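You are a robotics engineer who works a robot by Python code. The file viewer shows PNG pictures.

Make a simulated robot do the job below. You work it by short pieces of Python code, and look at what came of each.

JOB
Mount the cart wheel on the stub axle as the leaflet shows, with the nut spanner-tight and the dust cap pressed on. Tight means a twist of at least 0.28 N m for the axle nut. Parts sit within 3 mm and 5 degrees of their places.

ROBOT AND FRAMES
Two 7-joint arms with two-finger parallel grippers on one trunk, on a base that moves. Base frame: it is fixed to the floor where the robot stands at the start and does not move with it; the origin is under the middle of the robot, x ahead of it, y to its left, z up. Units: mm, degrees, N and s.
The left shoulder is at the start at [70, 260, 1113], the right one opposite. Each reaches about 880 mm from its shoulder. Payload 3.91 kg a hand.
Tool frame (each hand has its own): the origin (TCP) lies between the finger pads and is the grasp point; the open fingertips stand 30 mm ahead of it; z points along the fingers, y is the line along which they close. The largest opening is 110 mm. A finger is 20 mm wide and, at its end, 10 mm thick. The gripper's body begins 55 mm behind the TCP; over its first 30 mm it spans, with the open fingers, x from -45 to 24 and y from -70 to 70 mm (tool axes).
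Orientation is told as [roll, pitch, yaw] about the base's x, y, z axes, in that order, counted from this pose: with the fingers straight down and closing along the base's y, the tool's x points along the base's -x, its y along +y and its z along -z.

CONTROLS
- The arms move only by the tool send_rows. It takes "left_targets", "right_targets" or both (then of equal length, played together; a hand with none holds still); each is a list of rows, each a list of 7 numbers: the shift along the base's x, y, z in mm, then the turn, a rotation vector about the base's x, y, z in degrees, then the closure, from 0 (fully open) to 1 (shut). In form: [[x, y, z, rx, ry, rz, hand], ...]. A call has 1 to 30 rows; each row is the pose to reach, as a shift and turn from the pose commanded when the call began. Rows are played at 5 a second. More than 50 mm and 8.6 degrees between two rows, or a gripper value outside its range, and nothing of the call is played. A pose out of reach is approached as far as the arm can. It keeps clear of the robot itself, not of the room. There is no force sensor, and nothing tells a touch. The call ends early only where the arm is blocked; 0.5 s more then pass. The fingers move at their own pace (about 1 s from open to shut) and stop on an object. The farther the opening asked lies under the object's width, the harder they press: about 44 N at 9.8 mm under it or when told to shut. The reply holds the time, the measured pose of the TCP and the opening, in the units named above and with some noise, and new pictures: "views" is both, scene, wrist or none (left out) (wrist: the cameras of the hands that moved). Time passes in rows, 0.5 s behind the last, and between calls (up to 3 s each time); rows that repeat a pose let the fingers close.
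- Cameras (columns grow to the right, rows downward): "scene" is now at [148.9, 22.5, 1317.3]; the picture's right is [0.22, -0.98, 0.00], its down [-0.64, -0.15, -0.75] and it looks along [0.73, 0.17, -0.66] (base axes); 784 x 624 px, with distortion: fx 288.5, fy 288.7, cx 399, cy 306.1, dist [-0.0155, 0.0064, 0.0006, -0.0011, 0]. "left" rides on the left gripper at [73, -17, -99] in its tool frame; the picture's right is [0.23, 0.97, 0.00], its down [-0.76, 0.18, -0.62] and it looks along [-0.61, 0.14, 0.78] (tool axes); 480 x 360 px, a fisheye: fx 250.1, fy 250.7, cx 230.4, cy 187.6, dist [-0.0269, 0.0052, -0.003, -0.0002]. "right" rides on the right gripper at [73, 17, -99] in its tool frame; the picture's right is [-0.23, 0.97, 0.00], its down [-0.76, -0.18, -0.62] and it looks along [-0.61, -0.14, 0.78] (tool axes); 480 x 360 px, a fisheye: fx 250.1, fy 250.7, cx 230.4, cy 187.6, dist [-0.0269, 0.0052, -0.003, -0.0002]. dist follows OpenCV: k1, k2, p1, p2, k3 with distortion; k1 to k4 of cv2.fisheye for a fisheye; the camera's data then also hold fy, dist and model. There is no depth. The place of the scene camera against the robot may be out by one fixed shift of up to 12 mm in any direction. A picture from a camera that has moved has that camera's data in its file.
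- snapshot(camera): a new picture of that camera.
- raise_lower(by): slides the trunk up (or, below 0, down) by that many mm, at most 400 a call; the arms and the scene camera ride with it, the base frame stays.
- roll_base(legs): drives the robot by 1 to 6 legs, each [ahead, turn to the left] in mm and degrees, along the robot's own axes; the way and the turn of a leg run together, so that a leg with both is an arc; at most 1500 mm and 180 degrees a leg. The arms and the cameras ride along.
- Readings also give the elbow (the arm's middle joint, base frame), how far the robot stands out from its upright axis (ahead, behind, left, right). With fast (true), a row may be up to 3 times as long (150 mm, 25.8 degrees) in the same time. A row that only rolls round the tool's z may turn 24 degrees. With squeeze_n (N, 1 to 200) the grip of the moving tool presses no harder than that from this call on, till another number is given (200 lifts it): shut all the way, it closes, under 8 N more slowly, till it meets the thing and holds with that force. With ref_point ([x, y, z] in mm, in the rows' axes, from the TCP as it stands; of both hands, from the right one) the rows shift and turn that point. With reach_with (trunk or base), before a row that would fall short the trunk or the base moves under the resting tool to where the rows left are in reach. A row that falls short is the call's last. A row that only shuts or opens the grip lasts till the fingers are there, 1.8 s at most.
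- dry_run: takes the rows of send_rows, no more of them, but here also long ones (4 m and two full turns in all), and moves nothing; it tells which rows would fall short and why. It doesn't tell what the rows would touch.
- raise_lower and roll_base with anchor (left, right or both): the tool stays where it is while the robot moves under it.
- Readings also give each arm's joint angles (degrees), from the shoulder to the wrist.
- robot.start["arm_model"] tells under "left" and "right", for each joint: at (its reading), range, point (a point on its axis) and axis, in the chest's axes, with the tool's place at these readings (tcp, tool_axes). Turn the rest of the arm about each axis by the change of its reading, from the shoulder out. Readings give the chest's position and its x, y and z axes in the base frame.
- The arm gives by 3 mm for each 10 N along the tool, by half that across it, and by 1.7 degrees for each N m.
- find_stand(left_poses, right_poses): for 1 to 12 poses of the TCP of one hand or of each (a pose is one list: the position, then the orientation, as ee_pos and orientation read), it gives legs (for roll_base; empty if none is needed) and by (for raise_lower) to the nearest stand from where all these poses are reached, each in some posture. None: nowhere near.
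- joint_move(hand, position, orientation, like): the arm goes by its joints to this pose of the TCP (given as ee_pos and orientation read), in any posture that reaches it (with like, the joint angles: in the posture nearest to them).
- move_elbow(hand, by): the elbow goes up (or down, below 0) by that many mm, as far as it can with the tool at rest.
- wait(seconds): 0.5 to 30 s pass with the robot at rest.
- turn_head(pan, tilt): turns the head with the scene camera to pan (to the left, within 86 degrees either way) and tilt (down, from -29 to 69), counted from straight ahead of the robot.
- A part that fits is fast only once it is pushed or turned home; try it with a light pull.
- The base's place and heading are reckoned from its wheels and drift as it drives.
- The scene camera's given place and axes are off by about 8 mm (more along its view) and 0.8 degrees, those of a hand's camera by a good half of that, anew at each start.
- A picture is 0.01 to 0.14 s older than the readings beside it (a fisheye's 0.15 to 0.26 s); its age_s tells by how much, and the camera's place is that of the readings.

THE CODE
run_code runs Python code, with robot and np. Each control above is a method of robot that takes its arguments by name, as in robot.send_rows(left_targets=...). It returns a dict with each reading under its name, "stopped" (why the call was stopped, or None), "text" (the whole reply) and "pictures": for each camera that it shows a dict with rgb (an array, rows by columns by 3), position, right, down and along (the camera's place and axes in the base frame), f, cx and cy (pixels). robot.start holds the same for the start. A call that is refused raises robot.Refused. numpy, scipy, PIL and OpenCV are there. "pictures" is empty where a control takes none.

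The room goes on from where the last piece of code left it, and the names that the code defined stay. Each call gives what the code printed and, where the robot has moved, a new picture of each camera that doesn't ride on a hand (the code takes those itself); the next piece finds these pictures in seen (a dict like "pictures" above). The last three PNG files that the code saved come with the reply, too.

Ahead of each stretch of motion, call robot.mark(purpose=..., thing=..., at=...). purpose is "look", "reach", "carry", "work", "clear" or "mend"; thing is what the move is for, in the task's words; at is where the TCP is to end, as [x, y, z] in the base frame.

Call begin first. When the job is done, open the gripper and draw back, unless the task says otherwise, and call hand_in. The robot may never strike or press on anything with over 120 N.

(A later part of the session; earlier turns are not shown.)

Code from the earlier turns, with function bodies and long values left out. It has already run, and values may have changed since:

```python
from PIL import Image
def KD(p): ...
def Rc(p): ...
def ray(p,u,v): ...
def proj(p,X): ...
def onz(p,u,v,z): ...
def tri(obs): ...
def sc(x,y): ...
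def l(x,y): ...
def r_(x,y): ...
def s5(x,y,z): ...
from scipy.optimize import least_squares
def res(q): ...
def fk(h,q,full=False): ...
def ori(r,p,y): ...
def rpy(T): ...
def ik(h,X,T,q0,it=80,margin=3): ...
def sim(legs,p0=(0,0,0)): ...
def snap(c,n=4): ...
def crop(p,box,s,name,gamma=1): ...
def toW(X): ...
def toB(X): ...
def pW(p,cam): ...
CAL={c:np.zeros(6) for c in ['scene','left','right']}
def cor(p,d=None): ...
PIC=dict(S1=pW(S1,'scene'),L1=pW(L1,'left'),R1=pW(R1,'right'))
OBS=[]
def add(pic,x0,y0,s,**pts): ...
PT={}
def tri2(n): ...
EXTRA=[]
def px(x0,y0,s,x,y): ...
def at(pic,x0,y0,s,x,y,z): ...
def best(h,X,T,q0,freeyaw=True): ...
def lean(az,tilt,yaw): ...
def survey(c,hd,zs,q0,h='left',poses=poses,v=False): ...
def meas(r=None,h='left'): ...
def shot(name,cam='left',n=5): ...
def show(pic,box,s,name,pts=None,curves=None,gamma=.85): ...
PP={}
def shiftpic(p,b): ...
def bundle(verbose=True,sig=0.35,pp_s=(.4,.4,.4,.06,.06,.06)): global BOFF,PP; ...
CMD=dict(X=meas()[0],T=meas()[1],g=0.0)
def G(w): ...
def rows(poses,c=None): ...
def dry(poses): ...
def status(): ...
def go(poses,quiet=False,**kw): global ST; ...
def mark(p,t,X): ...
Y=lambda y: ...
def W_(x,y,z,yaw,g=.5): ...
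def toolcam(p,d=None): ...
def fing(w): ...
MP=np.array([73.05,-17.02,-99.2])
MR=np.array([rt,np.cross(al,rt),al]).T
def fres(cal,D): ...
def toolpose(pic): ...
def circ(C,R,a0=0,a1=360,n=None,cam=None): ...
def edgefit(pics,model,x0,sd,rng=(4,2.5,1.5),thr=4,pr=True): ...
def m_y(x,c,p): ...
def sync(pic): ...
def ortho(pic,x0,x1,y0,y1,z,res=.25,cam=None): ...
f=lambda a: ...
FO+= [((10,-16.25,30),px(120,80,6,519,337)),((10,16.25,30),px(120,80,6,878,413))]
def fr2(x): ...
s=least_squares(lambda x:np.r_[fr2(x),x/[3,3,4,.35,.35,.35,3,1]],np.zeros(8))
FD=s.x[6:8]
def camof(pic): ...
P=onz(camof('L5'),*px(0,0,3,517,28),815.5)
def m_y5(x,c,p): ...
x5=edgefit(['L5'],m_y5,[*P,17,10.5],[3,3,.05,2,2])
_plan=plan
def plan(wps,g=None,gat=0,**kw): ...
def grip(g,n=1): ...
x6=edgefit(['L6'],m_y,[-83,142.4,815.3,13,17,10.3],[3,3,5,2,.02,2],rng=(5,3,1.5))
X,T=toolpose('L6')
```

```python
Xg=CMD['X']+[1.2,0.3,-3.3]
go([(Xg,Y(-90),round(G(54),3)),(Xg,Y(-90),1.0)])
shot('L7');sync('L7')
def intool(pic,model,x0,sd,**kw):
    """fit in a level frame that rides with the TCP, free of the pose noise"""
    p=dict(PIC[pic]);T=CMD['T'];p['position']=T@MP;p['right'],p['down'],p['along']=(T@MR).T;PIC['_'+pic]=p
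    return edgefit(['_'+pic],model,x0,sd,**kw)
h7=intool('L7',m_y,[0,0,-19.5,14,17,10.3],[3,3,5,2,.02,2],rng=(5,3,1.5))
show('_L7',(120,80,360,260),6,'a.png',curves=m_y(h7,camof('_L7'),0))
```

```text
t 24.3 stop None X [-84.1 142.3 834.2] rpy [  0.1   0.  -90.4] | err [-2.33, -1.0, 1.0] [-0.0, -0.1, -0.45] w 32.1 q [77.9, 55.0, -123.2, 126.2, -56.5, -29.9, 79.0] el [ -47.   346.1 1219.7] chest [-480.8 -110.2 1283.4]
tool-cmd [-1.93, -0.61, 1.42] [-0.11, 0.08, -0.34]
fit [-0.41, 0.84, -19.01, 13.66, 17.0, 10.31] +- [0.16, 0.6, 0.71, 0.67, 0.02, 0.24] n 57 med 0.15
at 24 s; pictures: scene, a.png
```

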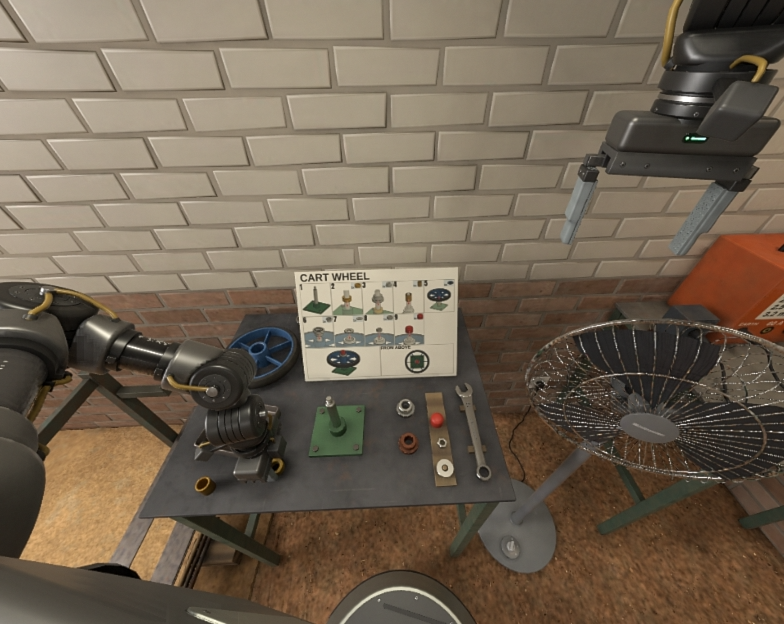

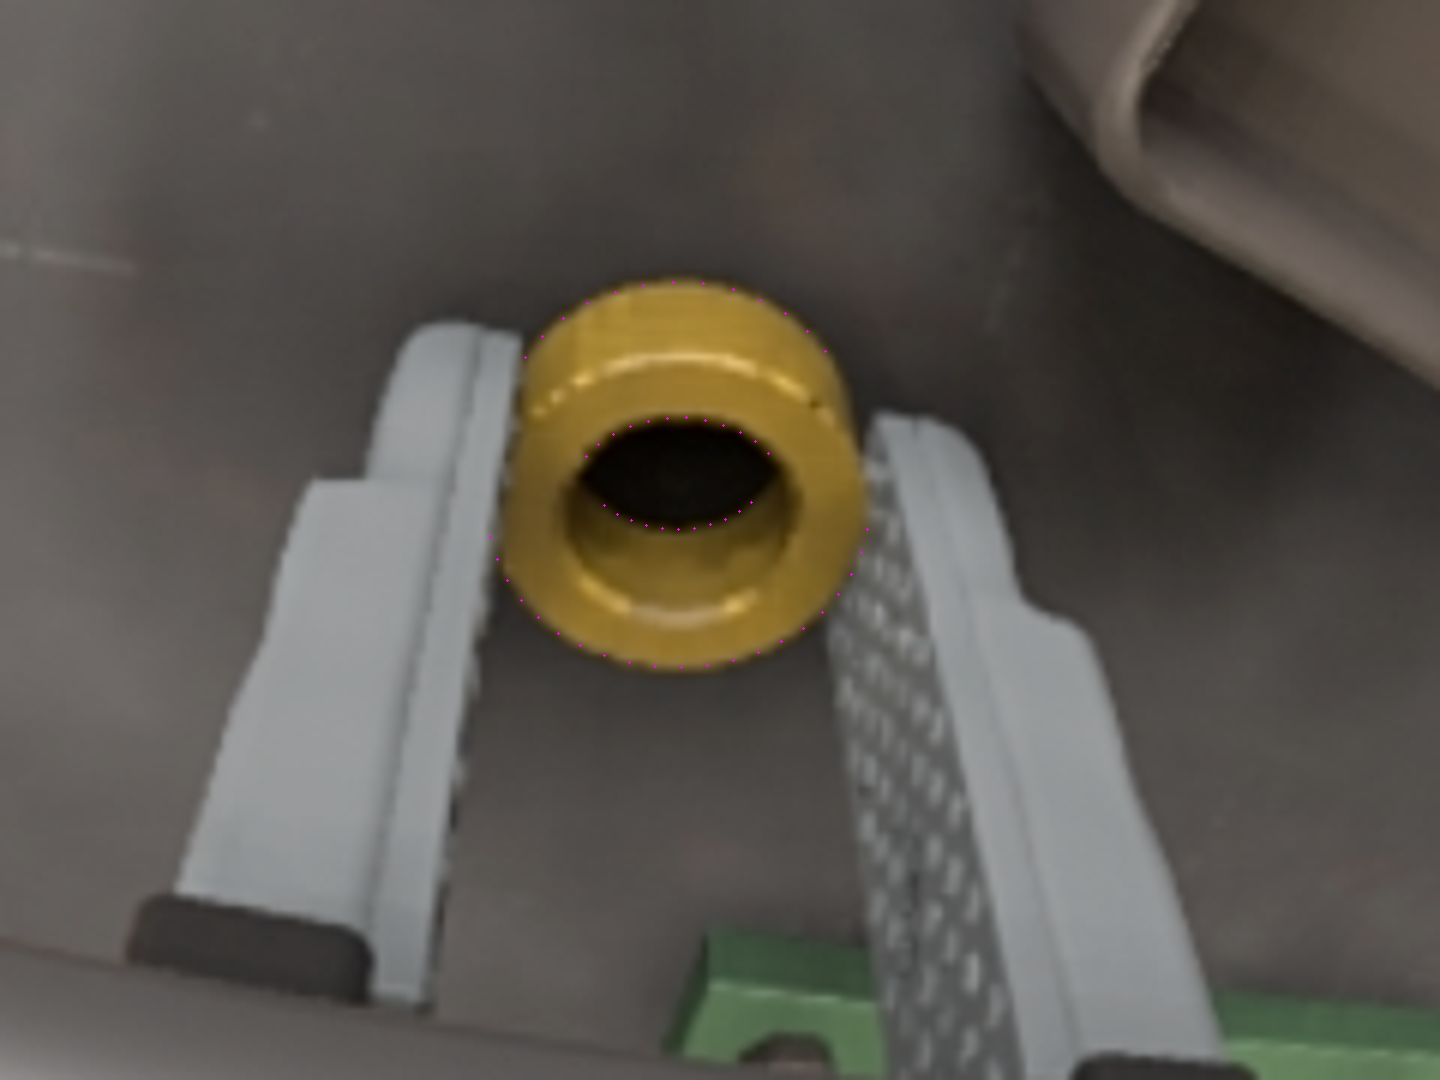

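```python
mark('carry','yellow spacer onto the stub axle',[-4,14,893])
go(plan([CMD['X']+[0,0,15]],acc=4))
shot('L8')
h8=intool('L8',m_y,h7,[3,3,5,2,.02,2],rng=(5,3,1.5))
show('_L8',(120,80,360,260),5,'a.png',curves=m_y(h7,camof('_L8'),0))
```

```text
t 25.4 stop None X [-83.9 142.6 847.5] rpy [  0.1   0.  -90.4] | err [-2.13, -0.7, -0.7] [-0.0, -0.1, -0.45] w 32.1 q [80.0, 55.8, -122.8, 128.4, -58.8, -28.9, 80.8] el [ -48.6  349.3 1227.4] chest [-480.6 -110.1 1283.4]
fit [-0.41, 0.75, -19.16, 13.73, 17.0, 10.63] +- [0.16, 0.56, 0.67, 0.62, 0.02, 0.22] n 57 med 0.14
at 25 s; pictures: scene, a.png
```

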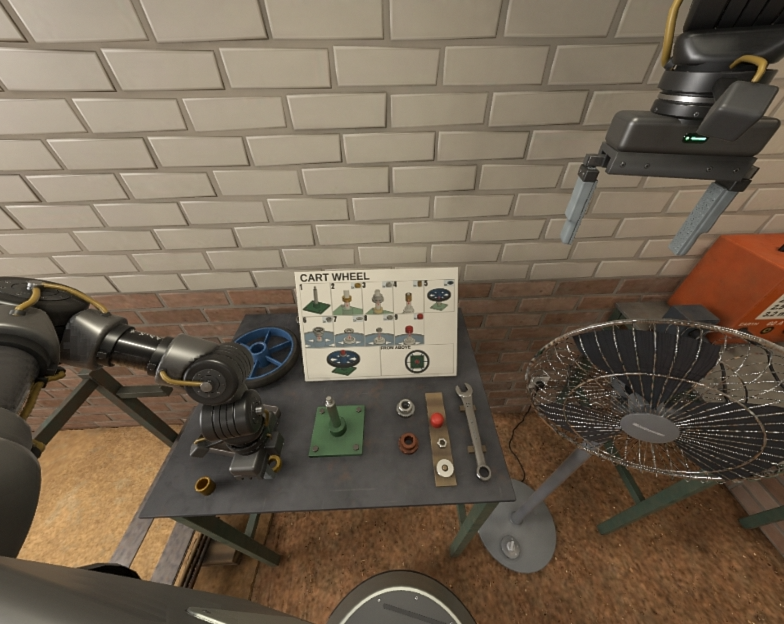

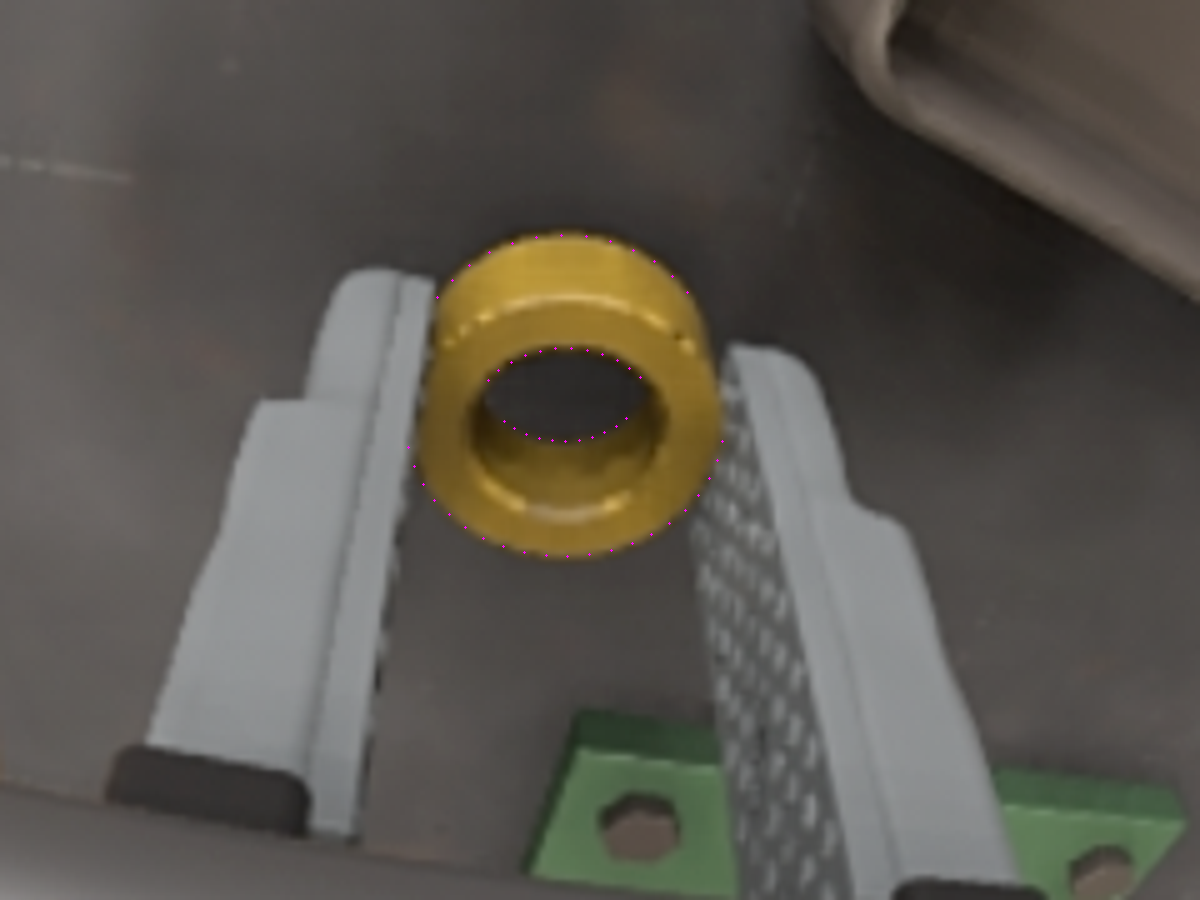

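```python
def settle(P): return P+[P[-1]]
go(settle(plan([[-72,132,900],[-30,92,980],[-3,68,987]],v=38,acc=12)))
shot('L9');sync('L9')
h9=intool('L9',m_y,h8,[3,3,5,2,.02,2],rng=(2.5,1.5))
show('L9',(140,60,330,260),7,'a.png',PT)
```

```text
t 27.3 stop None X [ -2.9  67.7 985.3] rpy [  0.    0.  -90.4] | err [0.14, -0.3, -1.7] [0.0, 0.0, -0.45] w 32.1 q [101.4, 45.3, -114.8, 127.5, -71.8, -3.5, 94.6] el [  -5.5  288.4 1326.7] chest [-480.7 -110.2 1283.6]
tool-cmd [0.38, -1.31, -1.84] [-0.13, 0.03, -0.46]
fit [-0.52, 1.15, -18.76, 12.96, 17.0, 10.57] +- [0.21, 0.64, 0.76, 0.72, 0.02, 0.28] n 57 med 0.15
at 27 s; pictures: scene, a.png
```

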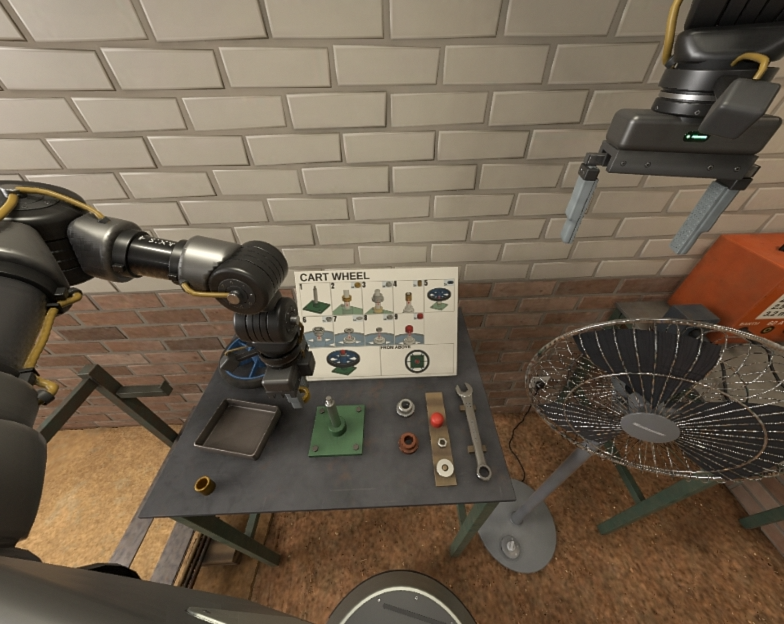

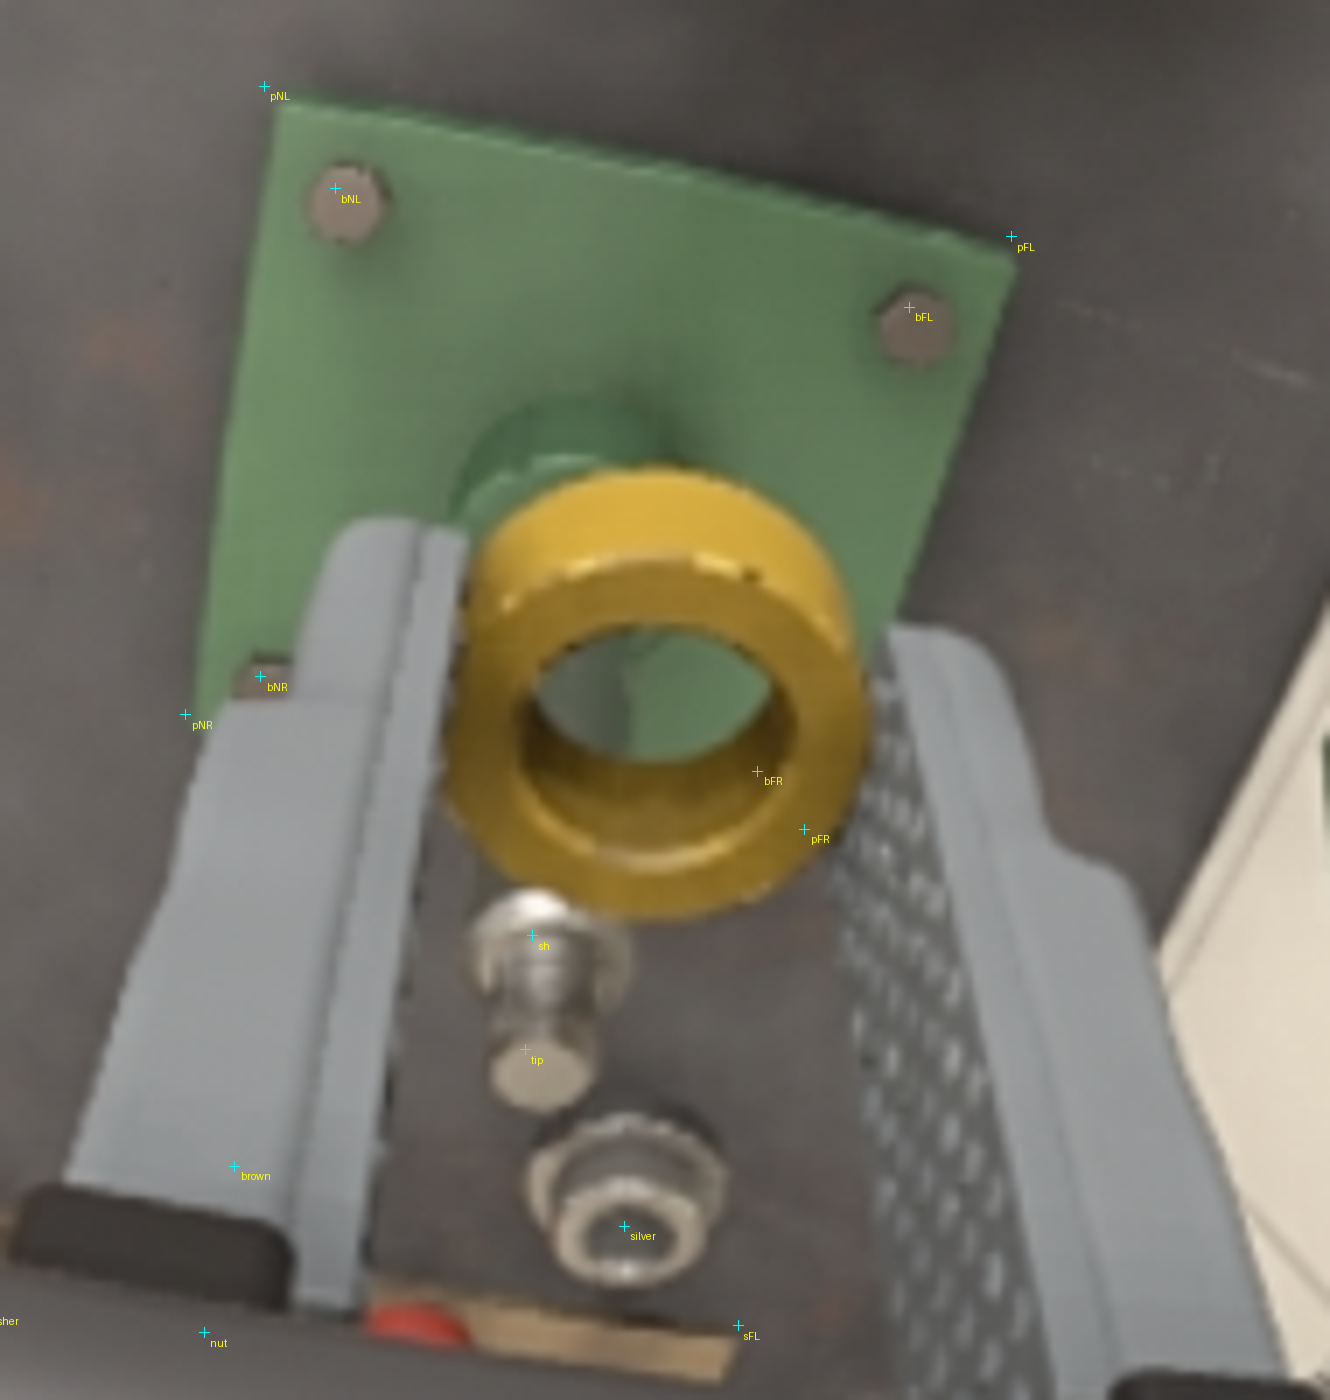

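```python
add('L9',140,60,7,bNL=(346,205),bFL=(916,326),pNL=(277,104),pFL=(1019,259),tip=(541,1072),silver=(628,1237),sFL=(740,1335))
OBS[:]=[o for o in OBS if not(o[0]=='L1' and o[1]=='sh')]
add('L9',140,60,7,sh=(551,958))
bundle(['tip','sh','bNL','bFL','bNR','bFR','pNL','silver'],pp_s=(1,1,1,.15,.15,.15))
def truetool(pic):
    """tool pose that goes with the picture's fitted camera"""
    c=camof(pic);k=toolcam(PIC[pic]);T=Rc(c)@Rc(k).T;return c['position']-T@k['position'],T
X,T=truetool('L9');print(X,rpy(T),X-CMD['X'])
def m_tip(x,c,p): return [circ(x[:3],x[3],0,360,cam=c)]
xt=edgefit(['L9'],m_tip,[*PT['tip'],5.5],[2,2,.05,1],rng=(2,1.5))
def m_sh(x,c,p): return [circ(x[:3],x[3],-140,-10,cam=c),circ(x[:3],x[3],60,140,cam=c)]
xs=edgefit(['L9'],m_sh,[*PT['sh'][:2],PT['sh'][2]-1.5,10],[.5,.5,3,1],rng=(2,1.5))
PIC['x']=camof('L9');PIC['x']['cam']='z';CAL0=dict(CAL)
def show(pic,box,s,name,pts=None,curves=None,gamma=.85):
    from PIL import ImageDraw
    p=PIC[pic];a=(255*(p['rgb']/255.)**gamma).astype(np.uint8)
    im=Image.fromarray(a).crop(box).resize((int((box[2]-box[0])*s),int((box[3]-box[1])*s)),Image.BICUBIC);d=ImageDraw.Draw(im);c=camof(pic)
    f=lambda X:(proj(c,X)+.5-box[:2])*s
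    for n,X in (pts or {}).items():
        x,y=f(X)[0];d.line([x-5,y,x+5,y],fill=(0,255,255));d.line([x,y-5,x,y+5],fill=(0,255,255));d.text((x+6,y+4),n,fill=(255,255,0))
    for C in curves or []:
        for x,y in f(C): d.ellipse([x-1.5,y-1.5,x+1.5,y+1.5],fill=(255,0,255))
    im.save(name)
PIC.pop('x')
show('L9',(195,175,255,250),16,'a.png',curves=m_tip(xt,camof('L9'),0)+m_sh(xs,camof('L9'),0))
```

```text
S1 rms 0.20 [] [-0.2, 0.03, -0.18, 0.03, -0.06, 0.01]
L1 rms 0.16 [] [-0.3, 0.31, 0.05, 0.0, -0.04, 0.03]
R1 rms 0.20 [] [-0.06, -0.18, 0.1, -0.03, 0.0, -0.07]
S2 rms 0.14 [] [0.14, 0.11, 0.21, -0.05, 0.03, 0.01]
L2 rms 0.13 [] [0.38, 0.34, 0.02, -0.12, -0.02, 0.16]
R2 rms 0.09 [] [-0.08, 0.41, -0.39, -0.04, 0.04, 0.05]
L3 rms 0.38 [] [0.92, 2.17, 0.78, -0.18, 0.04, 0.13]
L5 rms 0.20 [] [-0.14, -0.83, 0.76, 0.11, 0.05, -0.14]
L9 rms 0.15 [] [-1.27, -1.25, -1.14, 0.12, 0.07, -0.06]
base [ 1.5 -2.8 -0.2]
scene [-2.11, 5.37, 3.05, -0.35, -0.42, 0.46] +- [2.06, 2.03, 1.95, 0.18, 0.19, 0.16]
left [-2.03, -3.97, 5.89, 0.06, 0.26, 0.01] +- [0.37, 0.33, 0.37, 0.13, 0.14, 0.11]
right [-1.31, 2.2, -5.38, -0.49, 0.24, -0.13] +- [2.08, 1.86, 1.89, 0.18, 0.19, 0.16]
bFL [ 42.8  59.1 813.3] +- [0.8 0.8 1.5]
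bFR [ 42.3 -33.1 813.3] +- [0.9 1.1 1.5]
bNL [-48.9  59.  813.4] +- [0.7 0.9 1.5]
bNR [-49.5 -32.3 813.3] +- [0.8 1.1 1.5]
pNL [-63.   72.7 809.3] +- [0.7 0.8 1.5]
sh [ -3.1  13.3 926.9] +- [0.7 0.9 1.2]
silver [  43.  -149.4  824. ] +- [1.1 1.4 1.6]
tip [ -3.2  13.2 945. ] +- [0.7 0.9 1.1]
[ -4.1  68.3 985.1] [ -0.   -0.  -90.4] [-1.1  0.3 -1.9]
fit [-3.03, 12.4, 944.97, 5.11] +- [0.08, 0.1, 0.05, 0.06] n 45 med 0.11
fit [-2.6, 13.33, 926.6, 9.33] +- [0.18, 0.49, 0.66, 0.14] n 19 med 0.28
at 27 s; pictures: a.png
```

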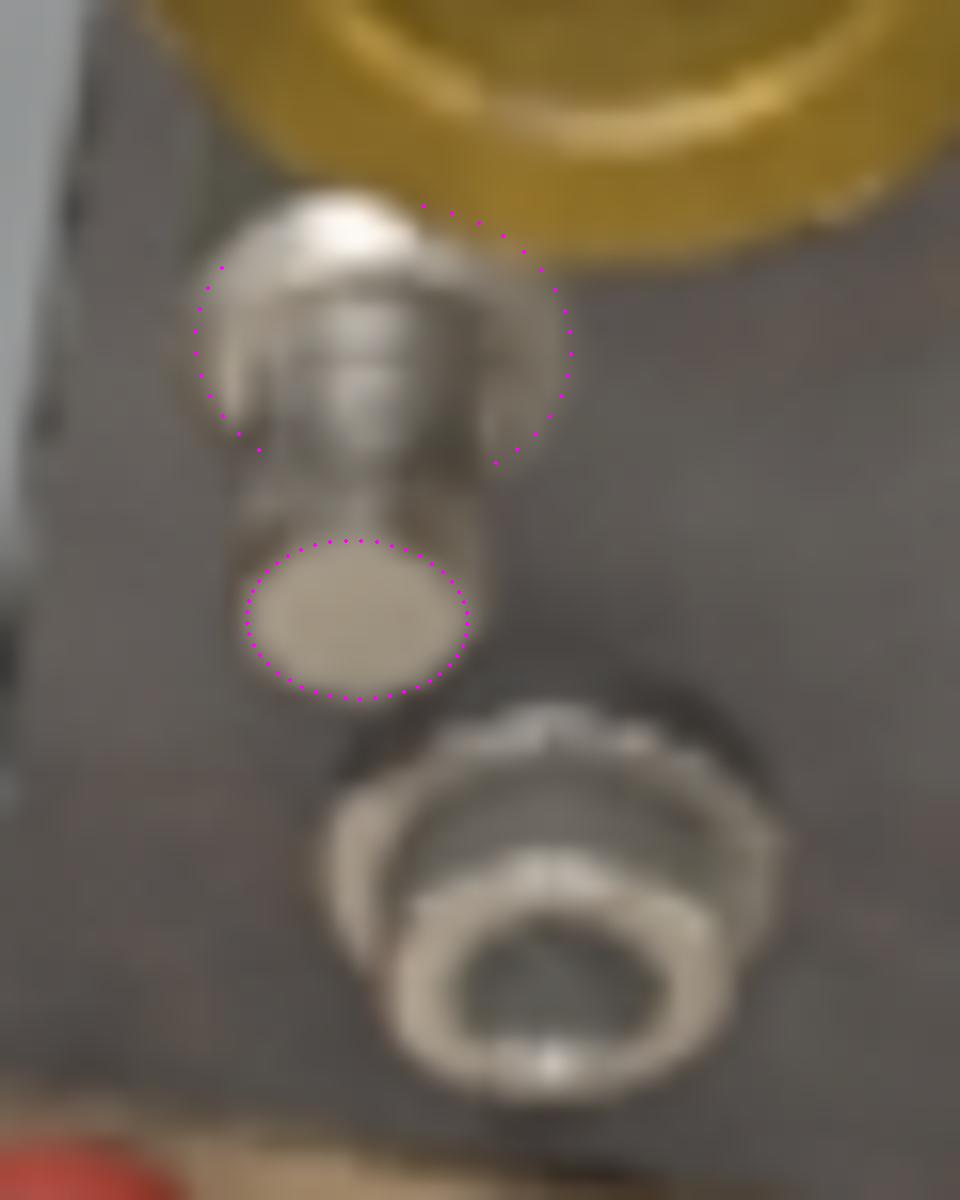

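```python
go(settle(plan([[-1.5,11.9,987],[-1.5,11.9,965.5]],v=20,acc=7,rnd=6)))
shot('L10');sync('L10')
h10=intool('L10',m_y,h8,[3,3,.05,2,.02,2],rng=(2.5,1.5))
show('_L10',(170,100,300,210),11,'a.png',curves=m_y(h10,camof('_L10'),0)[:3]+[circ((-.4,.8,-19),5.1)])
```

```text
t 29.1 stop None X [ -1.6  11.6 965.8] rpy [  0.1   0.  -90.4] | err [-0.11, -0.35, 0.3] [-0.0, -0.1, -0.45] w 32.1 q [98.2, 35.9, -114.3, 123.2, -69.9, -4.8, 99.9] el [  18.4  230.5 1316.6] chest [-479.3 -110.8 1281.6]
tool-cmd [-0.99, -0.62, 1.34] [-0.21, 0.08, -0.39]
fit [-0.41, 0.75, -19.16, 13.48, 17.0, 10.77] +- [0.08, 0.11, 0.05, 0.33, 0.02, 0.12] n 53 med 0.22
at 29 s; pictures: scene, a.png
```

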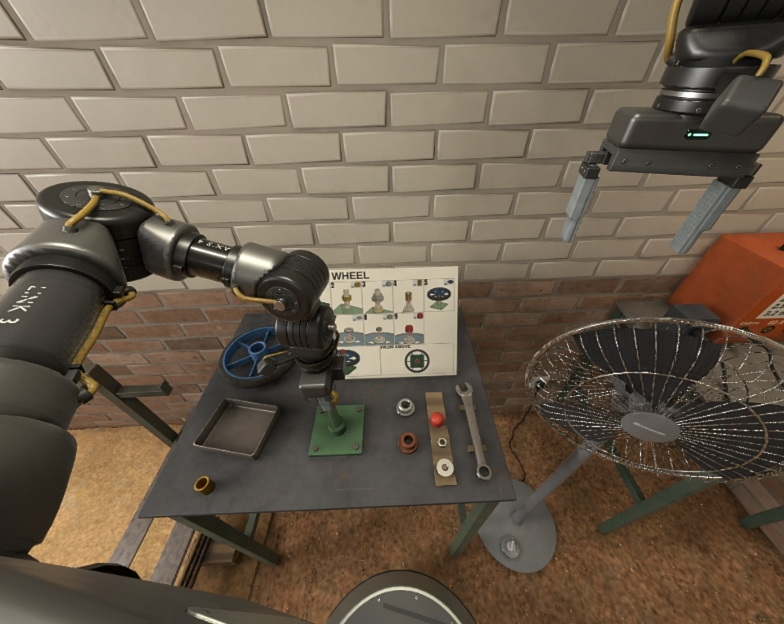

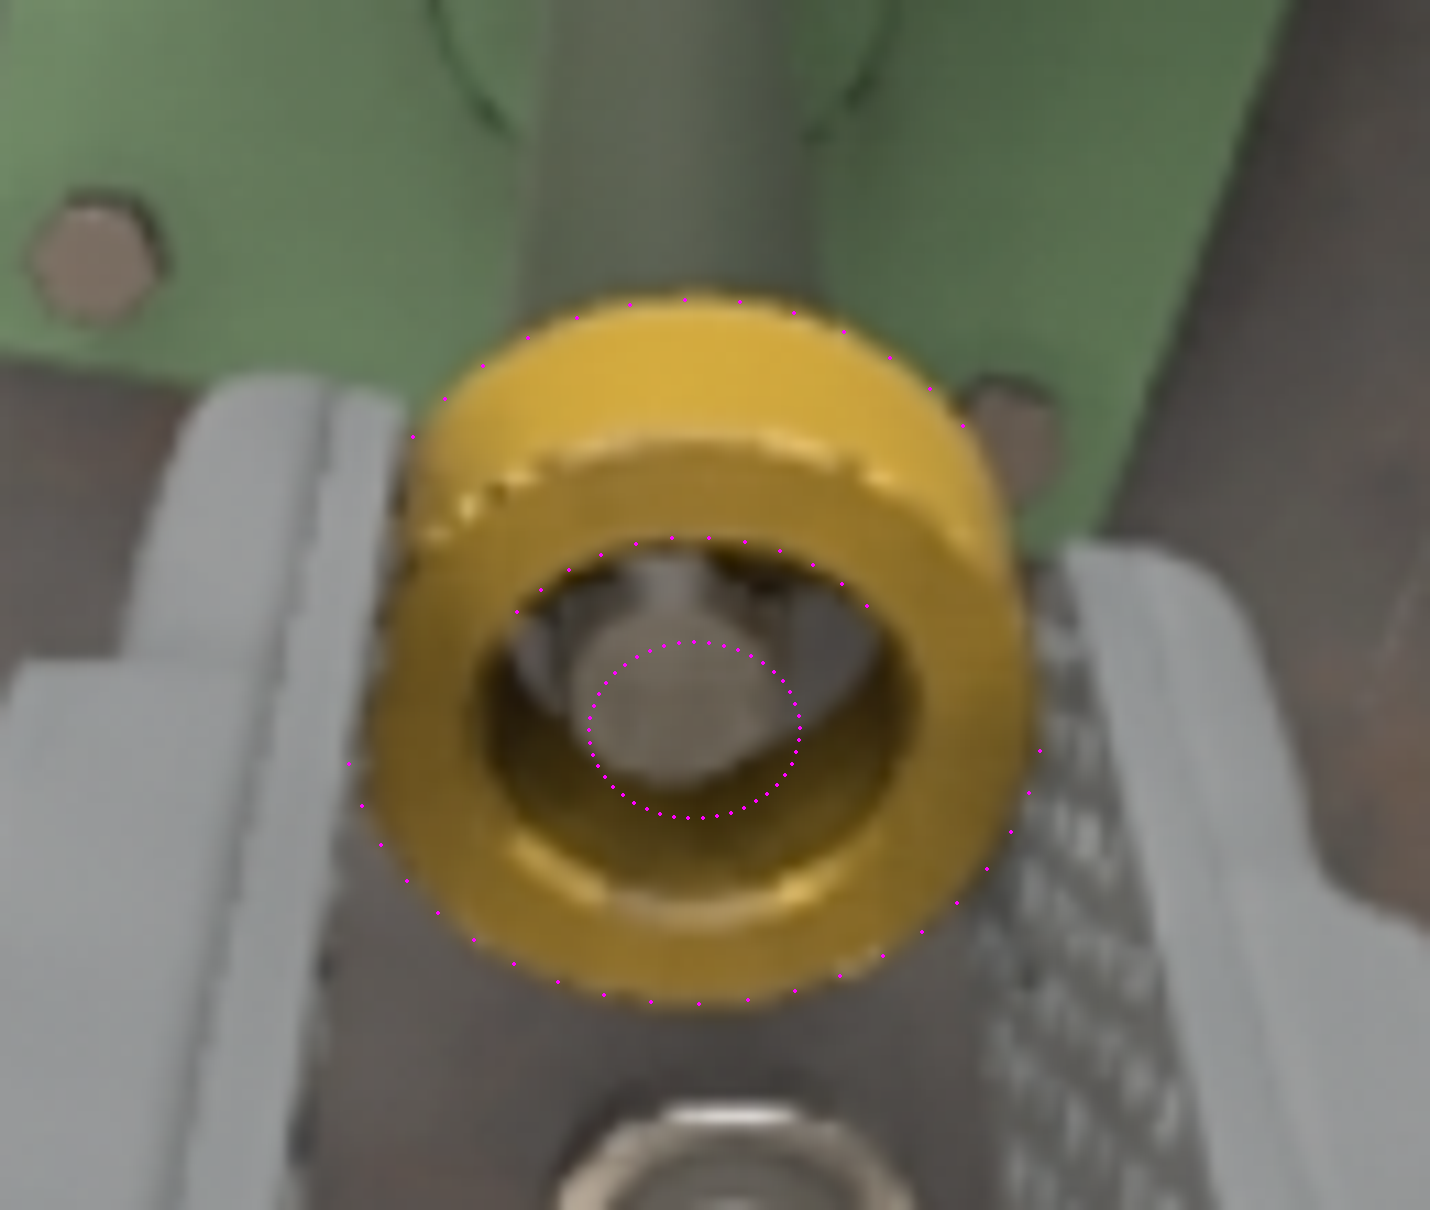

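```python
def boltpx(pic,n):
    c=camof(pic);u0=proj(c,PT[n])[0];r=6.5*250/np.linalg.norm(PT[n]-c['position'])
    a=c['rgb'].astype(float);w=np.clip((a[...,0]-a[...,1]+12)/22,0,1)*np.clip((a.mean(2)-55)/20,0,1);V,U=np.mgrid[:a.shape[0],:a.shape[1]]
    for k in range(6):
        m=w*np.clip(r*1.25+.5-np.hypot(U-u0[0],V-u0[1]),0,1);u0=np.array([(m*U).sum(),(m*V).sum()])/m.sum()
    return u0,m.sum()/(np.pi*r*r)
for pic in ['L9','L10']:
    for n in ['bNL','bFL','bNR','bFR']: print(pic,n,np.round(boltpx(pic,n)[0],2).tolist(),round(boltpx(pic,n)[1],2),[np.round(o[2:],2).tolist() for o in OBS if o[:2]==(pic,n)])
show('L10',(150,0,330,200),7,'a.png',PT)
```

```text
L9 bNL [189.13, 88.63] 0.89 [[188.93, 88.79]]
L9 bFL [270.56, 106.54] 0.78 [[270.36, 106.07]]
L9 bNR [178.34, 158.78] 0.87 []
L9 bFR [251.27, 176.82] 1.3 []
L10 bNL [193.56, 39.27] 0.97 []
L10 bFL [286.4, 60.44] 0.34 []
L10 bNR [178.15, 123.41] 0.83 []
L10 bFR [257.28, 142.35] 1.42 []
at 29 s; pictures: a.png
```

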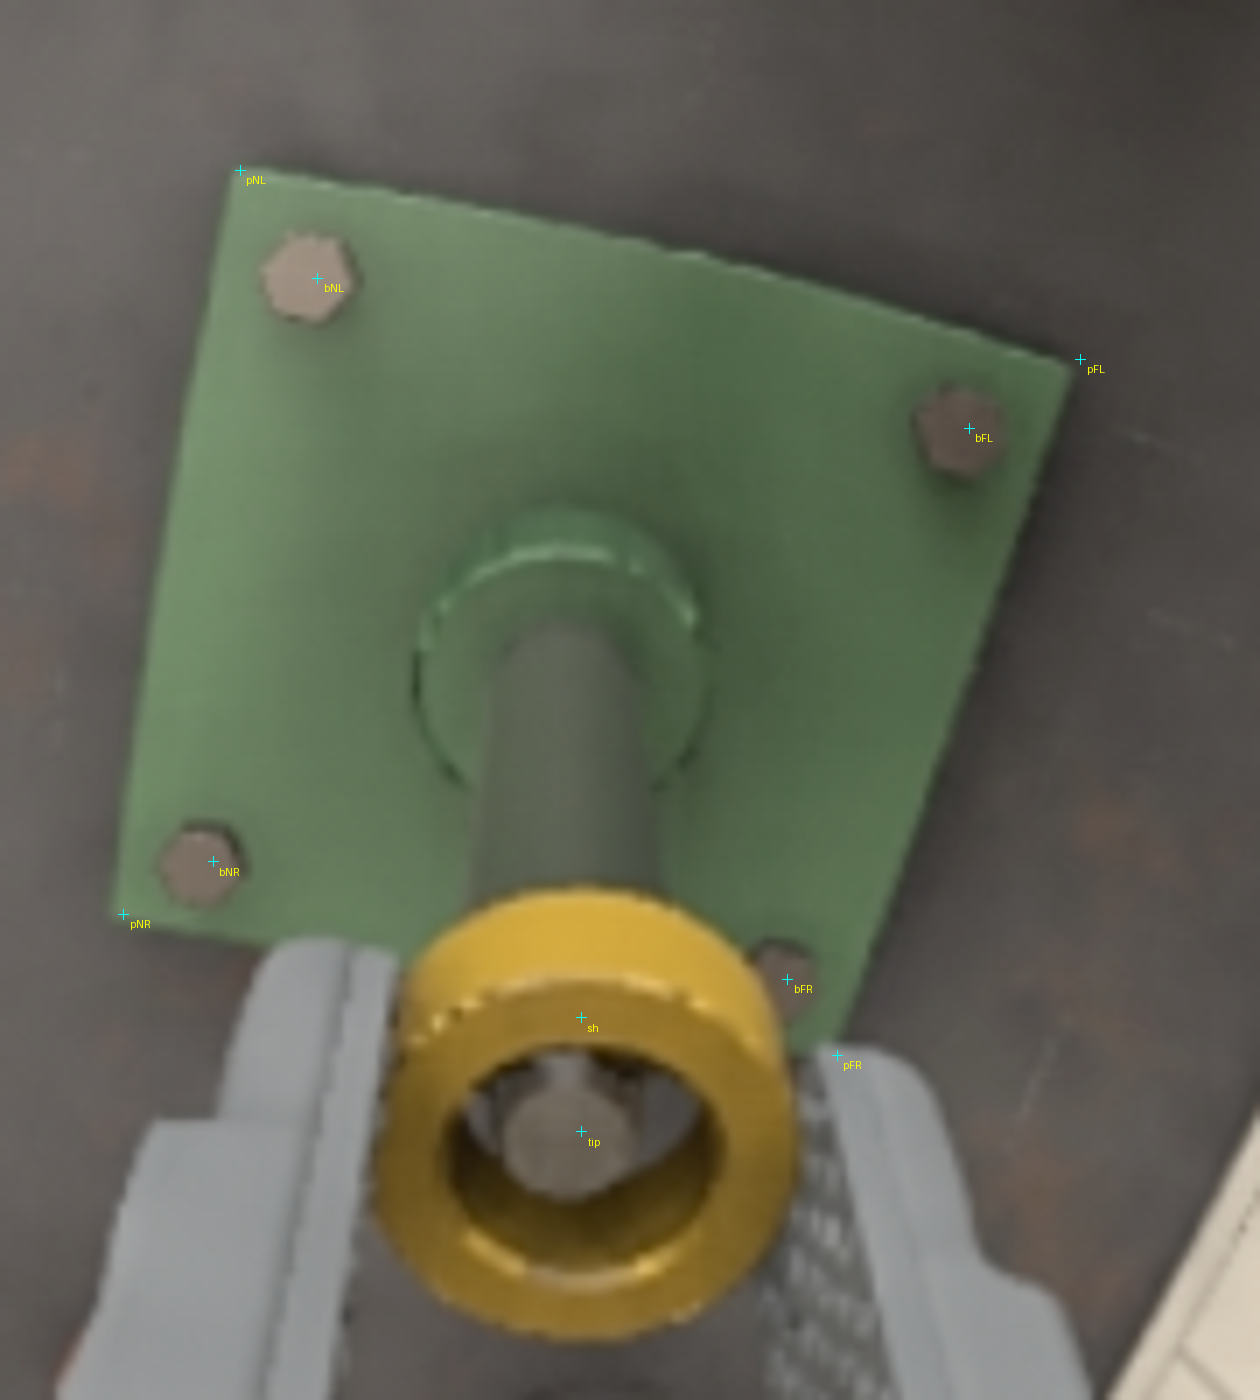

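```python
add('L10',150,0,7,bNL=(307,277),bFL=(959,433),bNR=(199,867),pNL=(234,169),pFL=(1074,367),pNR=(109,919),tip=(566,1142))
OBS[:]=[o for o in OBS if o[:2]!=('L9','tip')];OBS.append(('L9','tip',*proj(camof('L9'),xt[:3])[0]))
bundle(['tip','sh','bNL','bFL','bNR','bFR'],pp_s=(1,1,1,.15,.15,.15))
X,T=truetool('L10');print(X,rpy(T),X-CMD['X'])
off=CMD['T'].T@h10[:3];ring=X+T@off;print('ring top',ring,'tip',PT['tip'],'d',np.round(PT['tip']-ring,2).tolist())
```

```text
S1 rms 0.20 [] [-0.2, -0.01, -0.16, 0.04, -0.07, 0.01]
L1 rms 0.16 [] [-0.37, 0.31, -0.09, 0.0, -0.07, 0.04]
R1 rms 0.21 [] [0.01, -0.16, 0.11, -0.04, 0.01, -0.07]
S2 rms 0.15 [] [0.13, 0.14, 0.2, -0.06, 0.04, 0.02]
L2 rms 0.14 [] [0.2, 0.3, -0.15, -0.12, -0.07, 0.18]
R2 rms 0.09 [] [-0.11, 0.4, -0.41, -0.03, 0.03, 0.05]
L3 rms 0.40 [] [0.9, 2.41, 0.78, -0.2, 0.04, 0.17]
L5 rms 0.20 [] [-0.29, -0.73, 0.44, 0.08, -0.01, -0.09]
L9 rms 0.14 [] [-1.45, -1.33, -1.2, 0.09, 0.02, -0.01]
L10 rms 0.19 [] [0.48, -0.39, 0.4, 0.08, 0.23, -0.13]
base [ 1.4 -3.  -0.3]
scene [-2.59, 4.94, 3.08, -0.38, -0.39, 0.5] +- [2.03, 1.99, 1.92, 0.18, 0.18, 0.16]
left [-2.15, -3.96, 5.87, 0.07, 0.31, 0.03] +- [0.34, 0.32, 0.37, 0.12, 0.13, 0.1]
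right [-0.89, 2.26, -5.81, -0.46, 0.21, -0.11] +- [2.02, 1.83, 1.87, 0.18, 0.19, 0.16]
bFL [ 42.4  59.1 814.1] +- [0.7 0.7 1.4]
bFR [ 41.9 -32.9 814.1] +- [0.8 0.9 1.4]
bNL [-49.1  59.3 814.2] +- [0.6 0.7 1.4]
bNR [-49.8 -32.2 814.1] +- [0.7 0.9 1.4]
sh [ -3.4  13.5 927.3] +- [0.6 0.8 1.1]
tip [ -3.5  13.4 945.8] +- [0.6 0.8 1. ]
[ -1.6  11.7 966.2] [ -0.   -0.1 -90.1] [-0.1 -0.2  0.7]
ring top [ -2.   12.4 947. ] tip [ -3.5  13.4 945.8] d [-1.48, 0.98, -1.24]
at 29 s; pictures: none, as the robot has not moved
```

```python
A=np.array([-3.0,12.9])
def line(pts,T=None,g=None): return [(np.array(p,float),CMD['T'] if T is None else T,CMD['g'] if g is None else round(g,3)) for p in pts]
go(line([[*A,z] for z in [964,960,956,951,943,931,918,906,898,895,895]]))
shot('L11');sync('L11')
h11=intool('L11',m_y,h10,[3,3,.05,2,.02,2],rng=(2.5,1.5))
show('L11',(120,20,360,300),5,'a.png',PT)
```

```text
t 31.5 stop None X [ -4.1  12.9 896.3] rpy [  0.1   0.1 -90.4] | err [-1.12, 0.0, 1.3] [0.1, -0.1, -0.45] w 32.1 q [88.7, 34.5, -117.3, 116.4, -65.0, -13.0, 94.0] el [  20.5  220.4 1264.4] chest [-480.3 -110.2 1286.1]
tool-cmd [-0.45, 1.04, 2.0] [-0.08, 0.01, -0.3]
fit [-0.56, 1.06, -19.16, 12.93, 17.0, 10.64] +- [0.1, 0.23, 0.05, 0.57, 0.02, 0.22] n 35 med 0.18
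at 31 s; pictures: scene, a.png
```

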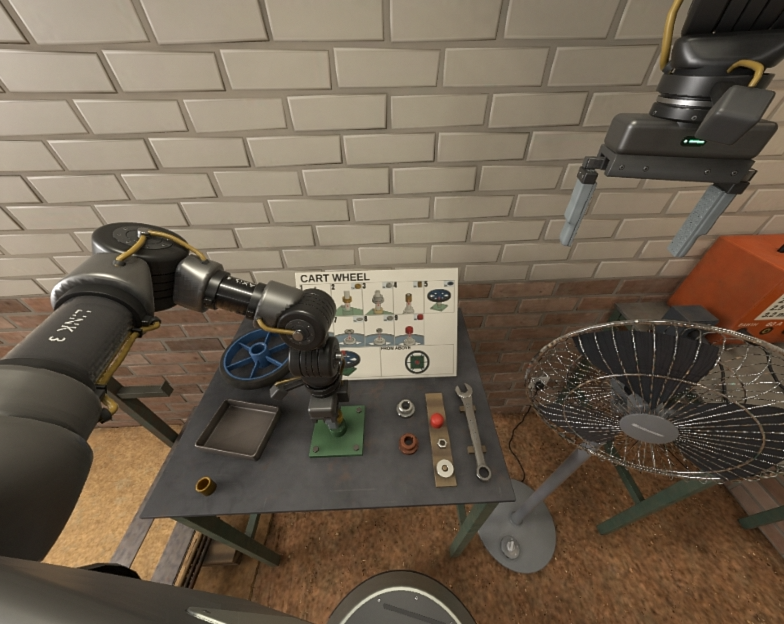

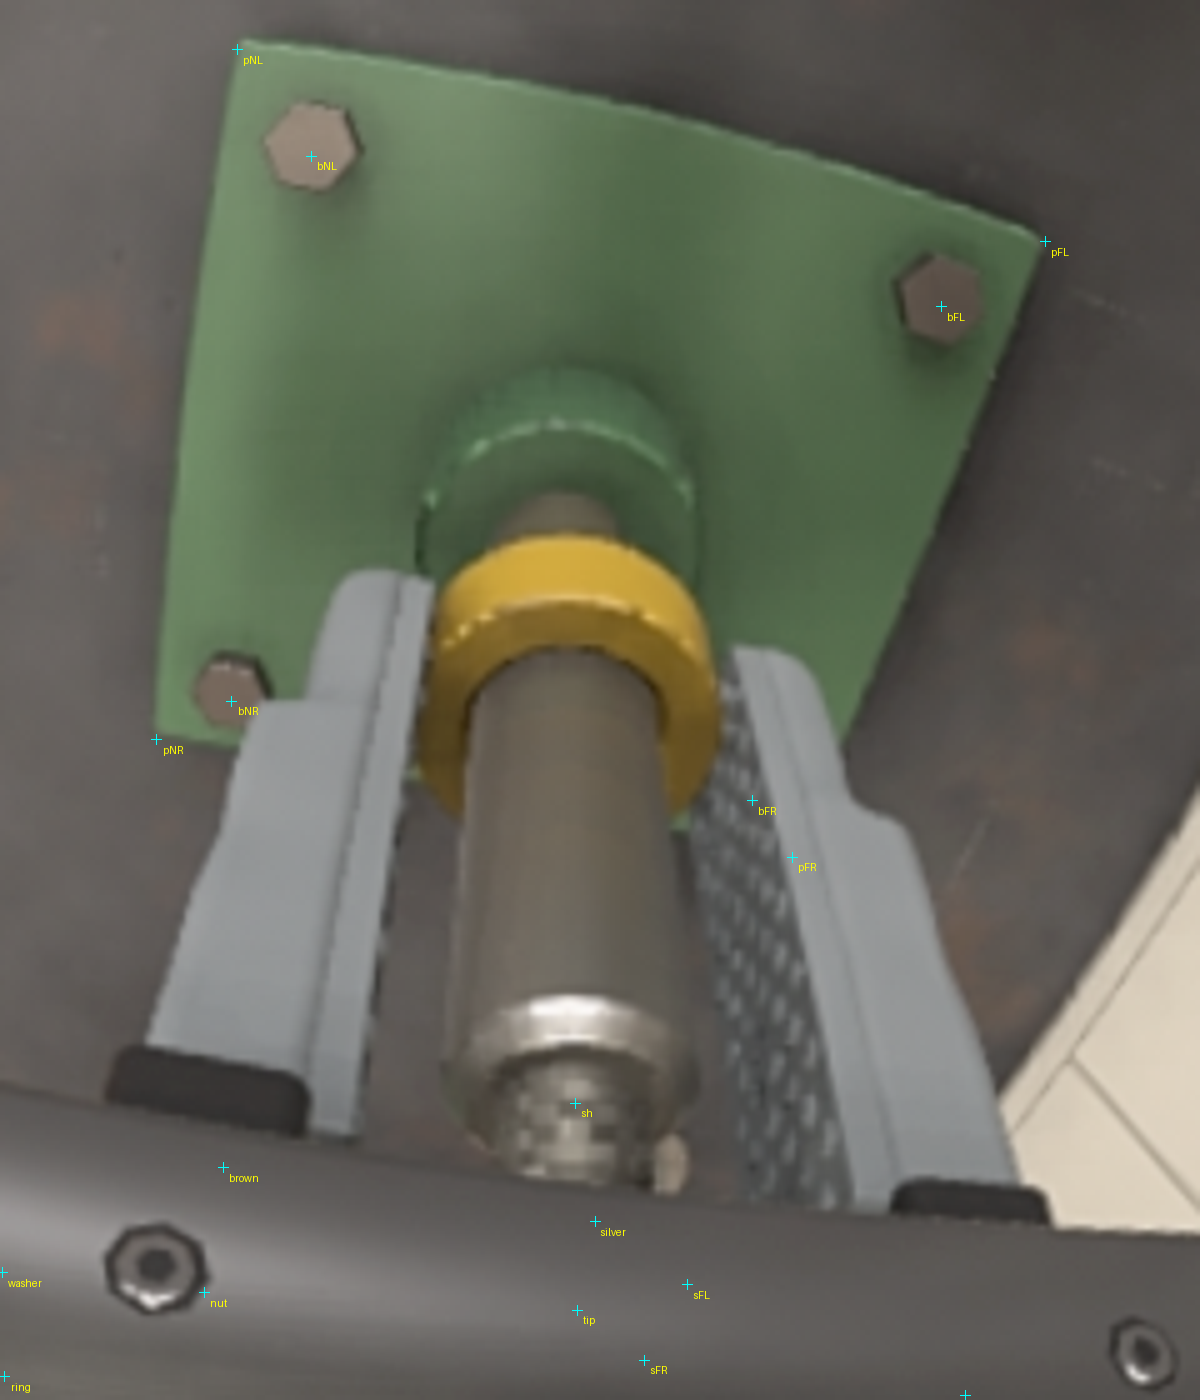

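```python
add('L11',120,20,5,bNL=(310,146),bFL=(942,299),bNR=(229,693),pNL=(240,39),pFL=(1042,238),pNR=(157,734))
mark('clear','yellow spacer',[-3,13,950])
P=grip(G(58));c=dict(CMD);c['g']=P[-1][2]
go(P,quiet=True)
mark('reach','silver bearing, flange down (step 3)',[43,-149,843])
go(settle(plan([[-3,8,945],[5,-50,950],[43,-149,915],[43,-149,880]],v=40,acc=13,rnd=15)))
shot('L12');sync('L12');shot('S12','scene')
show('L12',(100,0,380,260),5,'a.png',PT);show('S12',(290,370,400,470),10,'b.png')
```

```text
t 34.8 stop None X [  39.4 -151.7  881.5] rpy [  0.2   0.1 -90.5] | err [-3.55, -2.7, 1.5] [0.1, -0.2, -0.45] w 58.3 q [87.0, 10.0, -114.8, 88.1, -64.5, -2.3, 93.2] el [  26.7   62.  1249.1] chest [-480.8 -111.4 1283.6]
tool-cmd [-1.64, -2.9, 2.94] [-0.06, -0.21, -0.29]
at 35 s; pictures: scene, a.png, b.png
```

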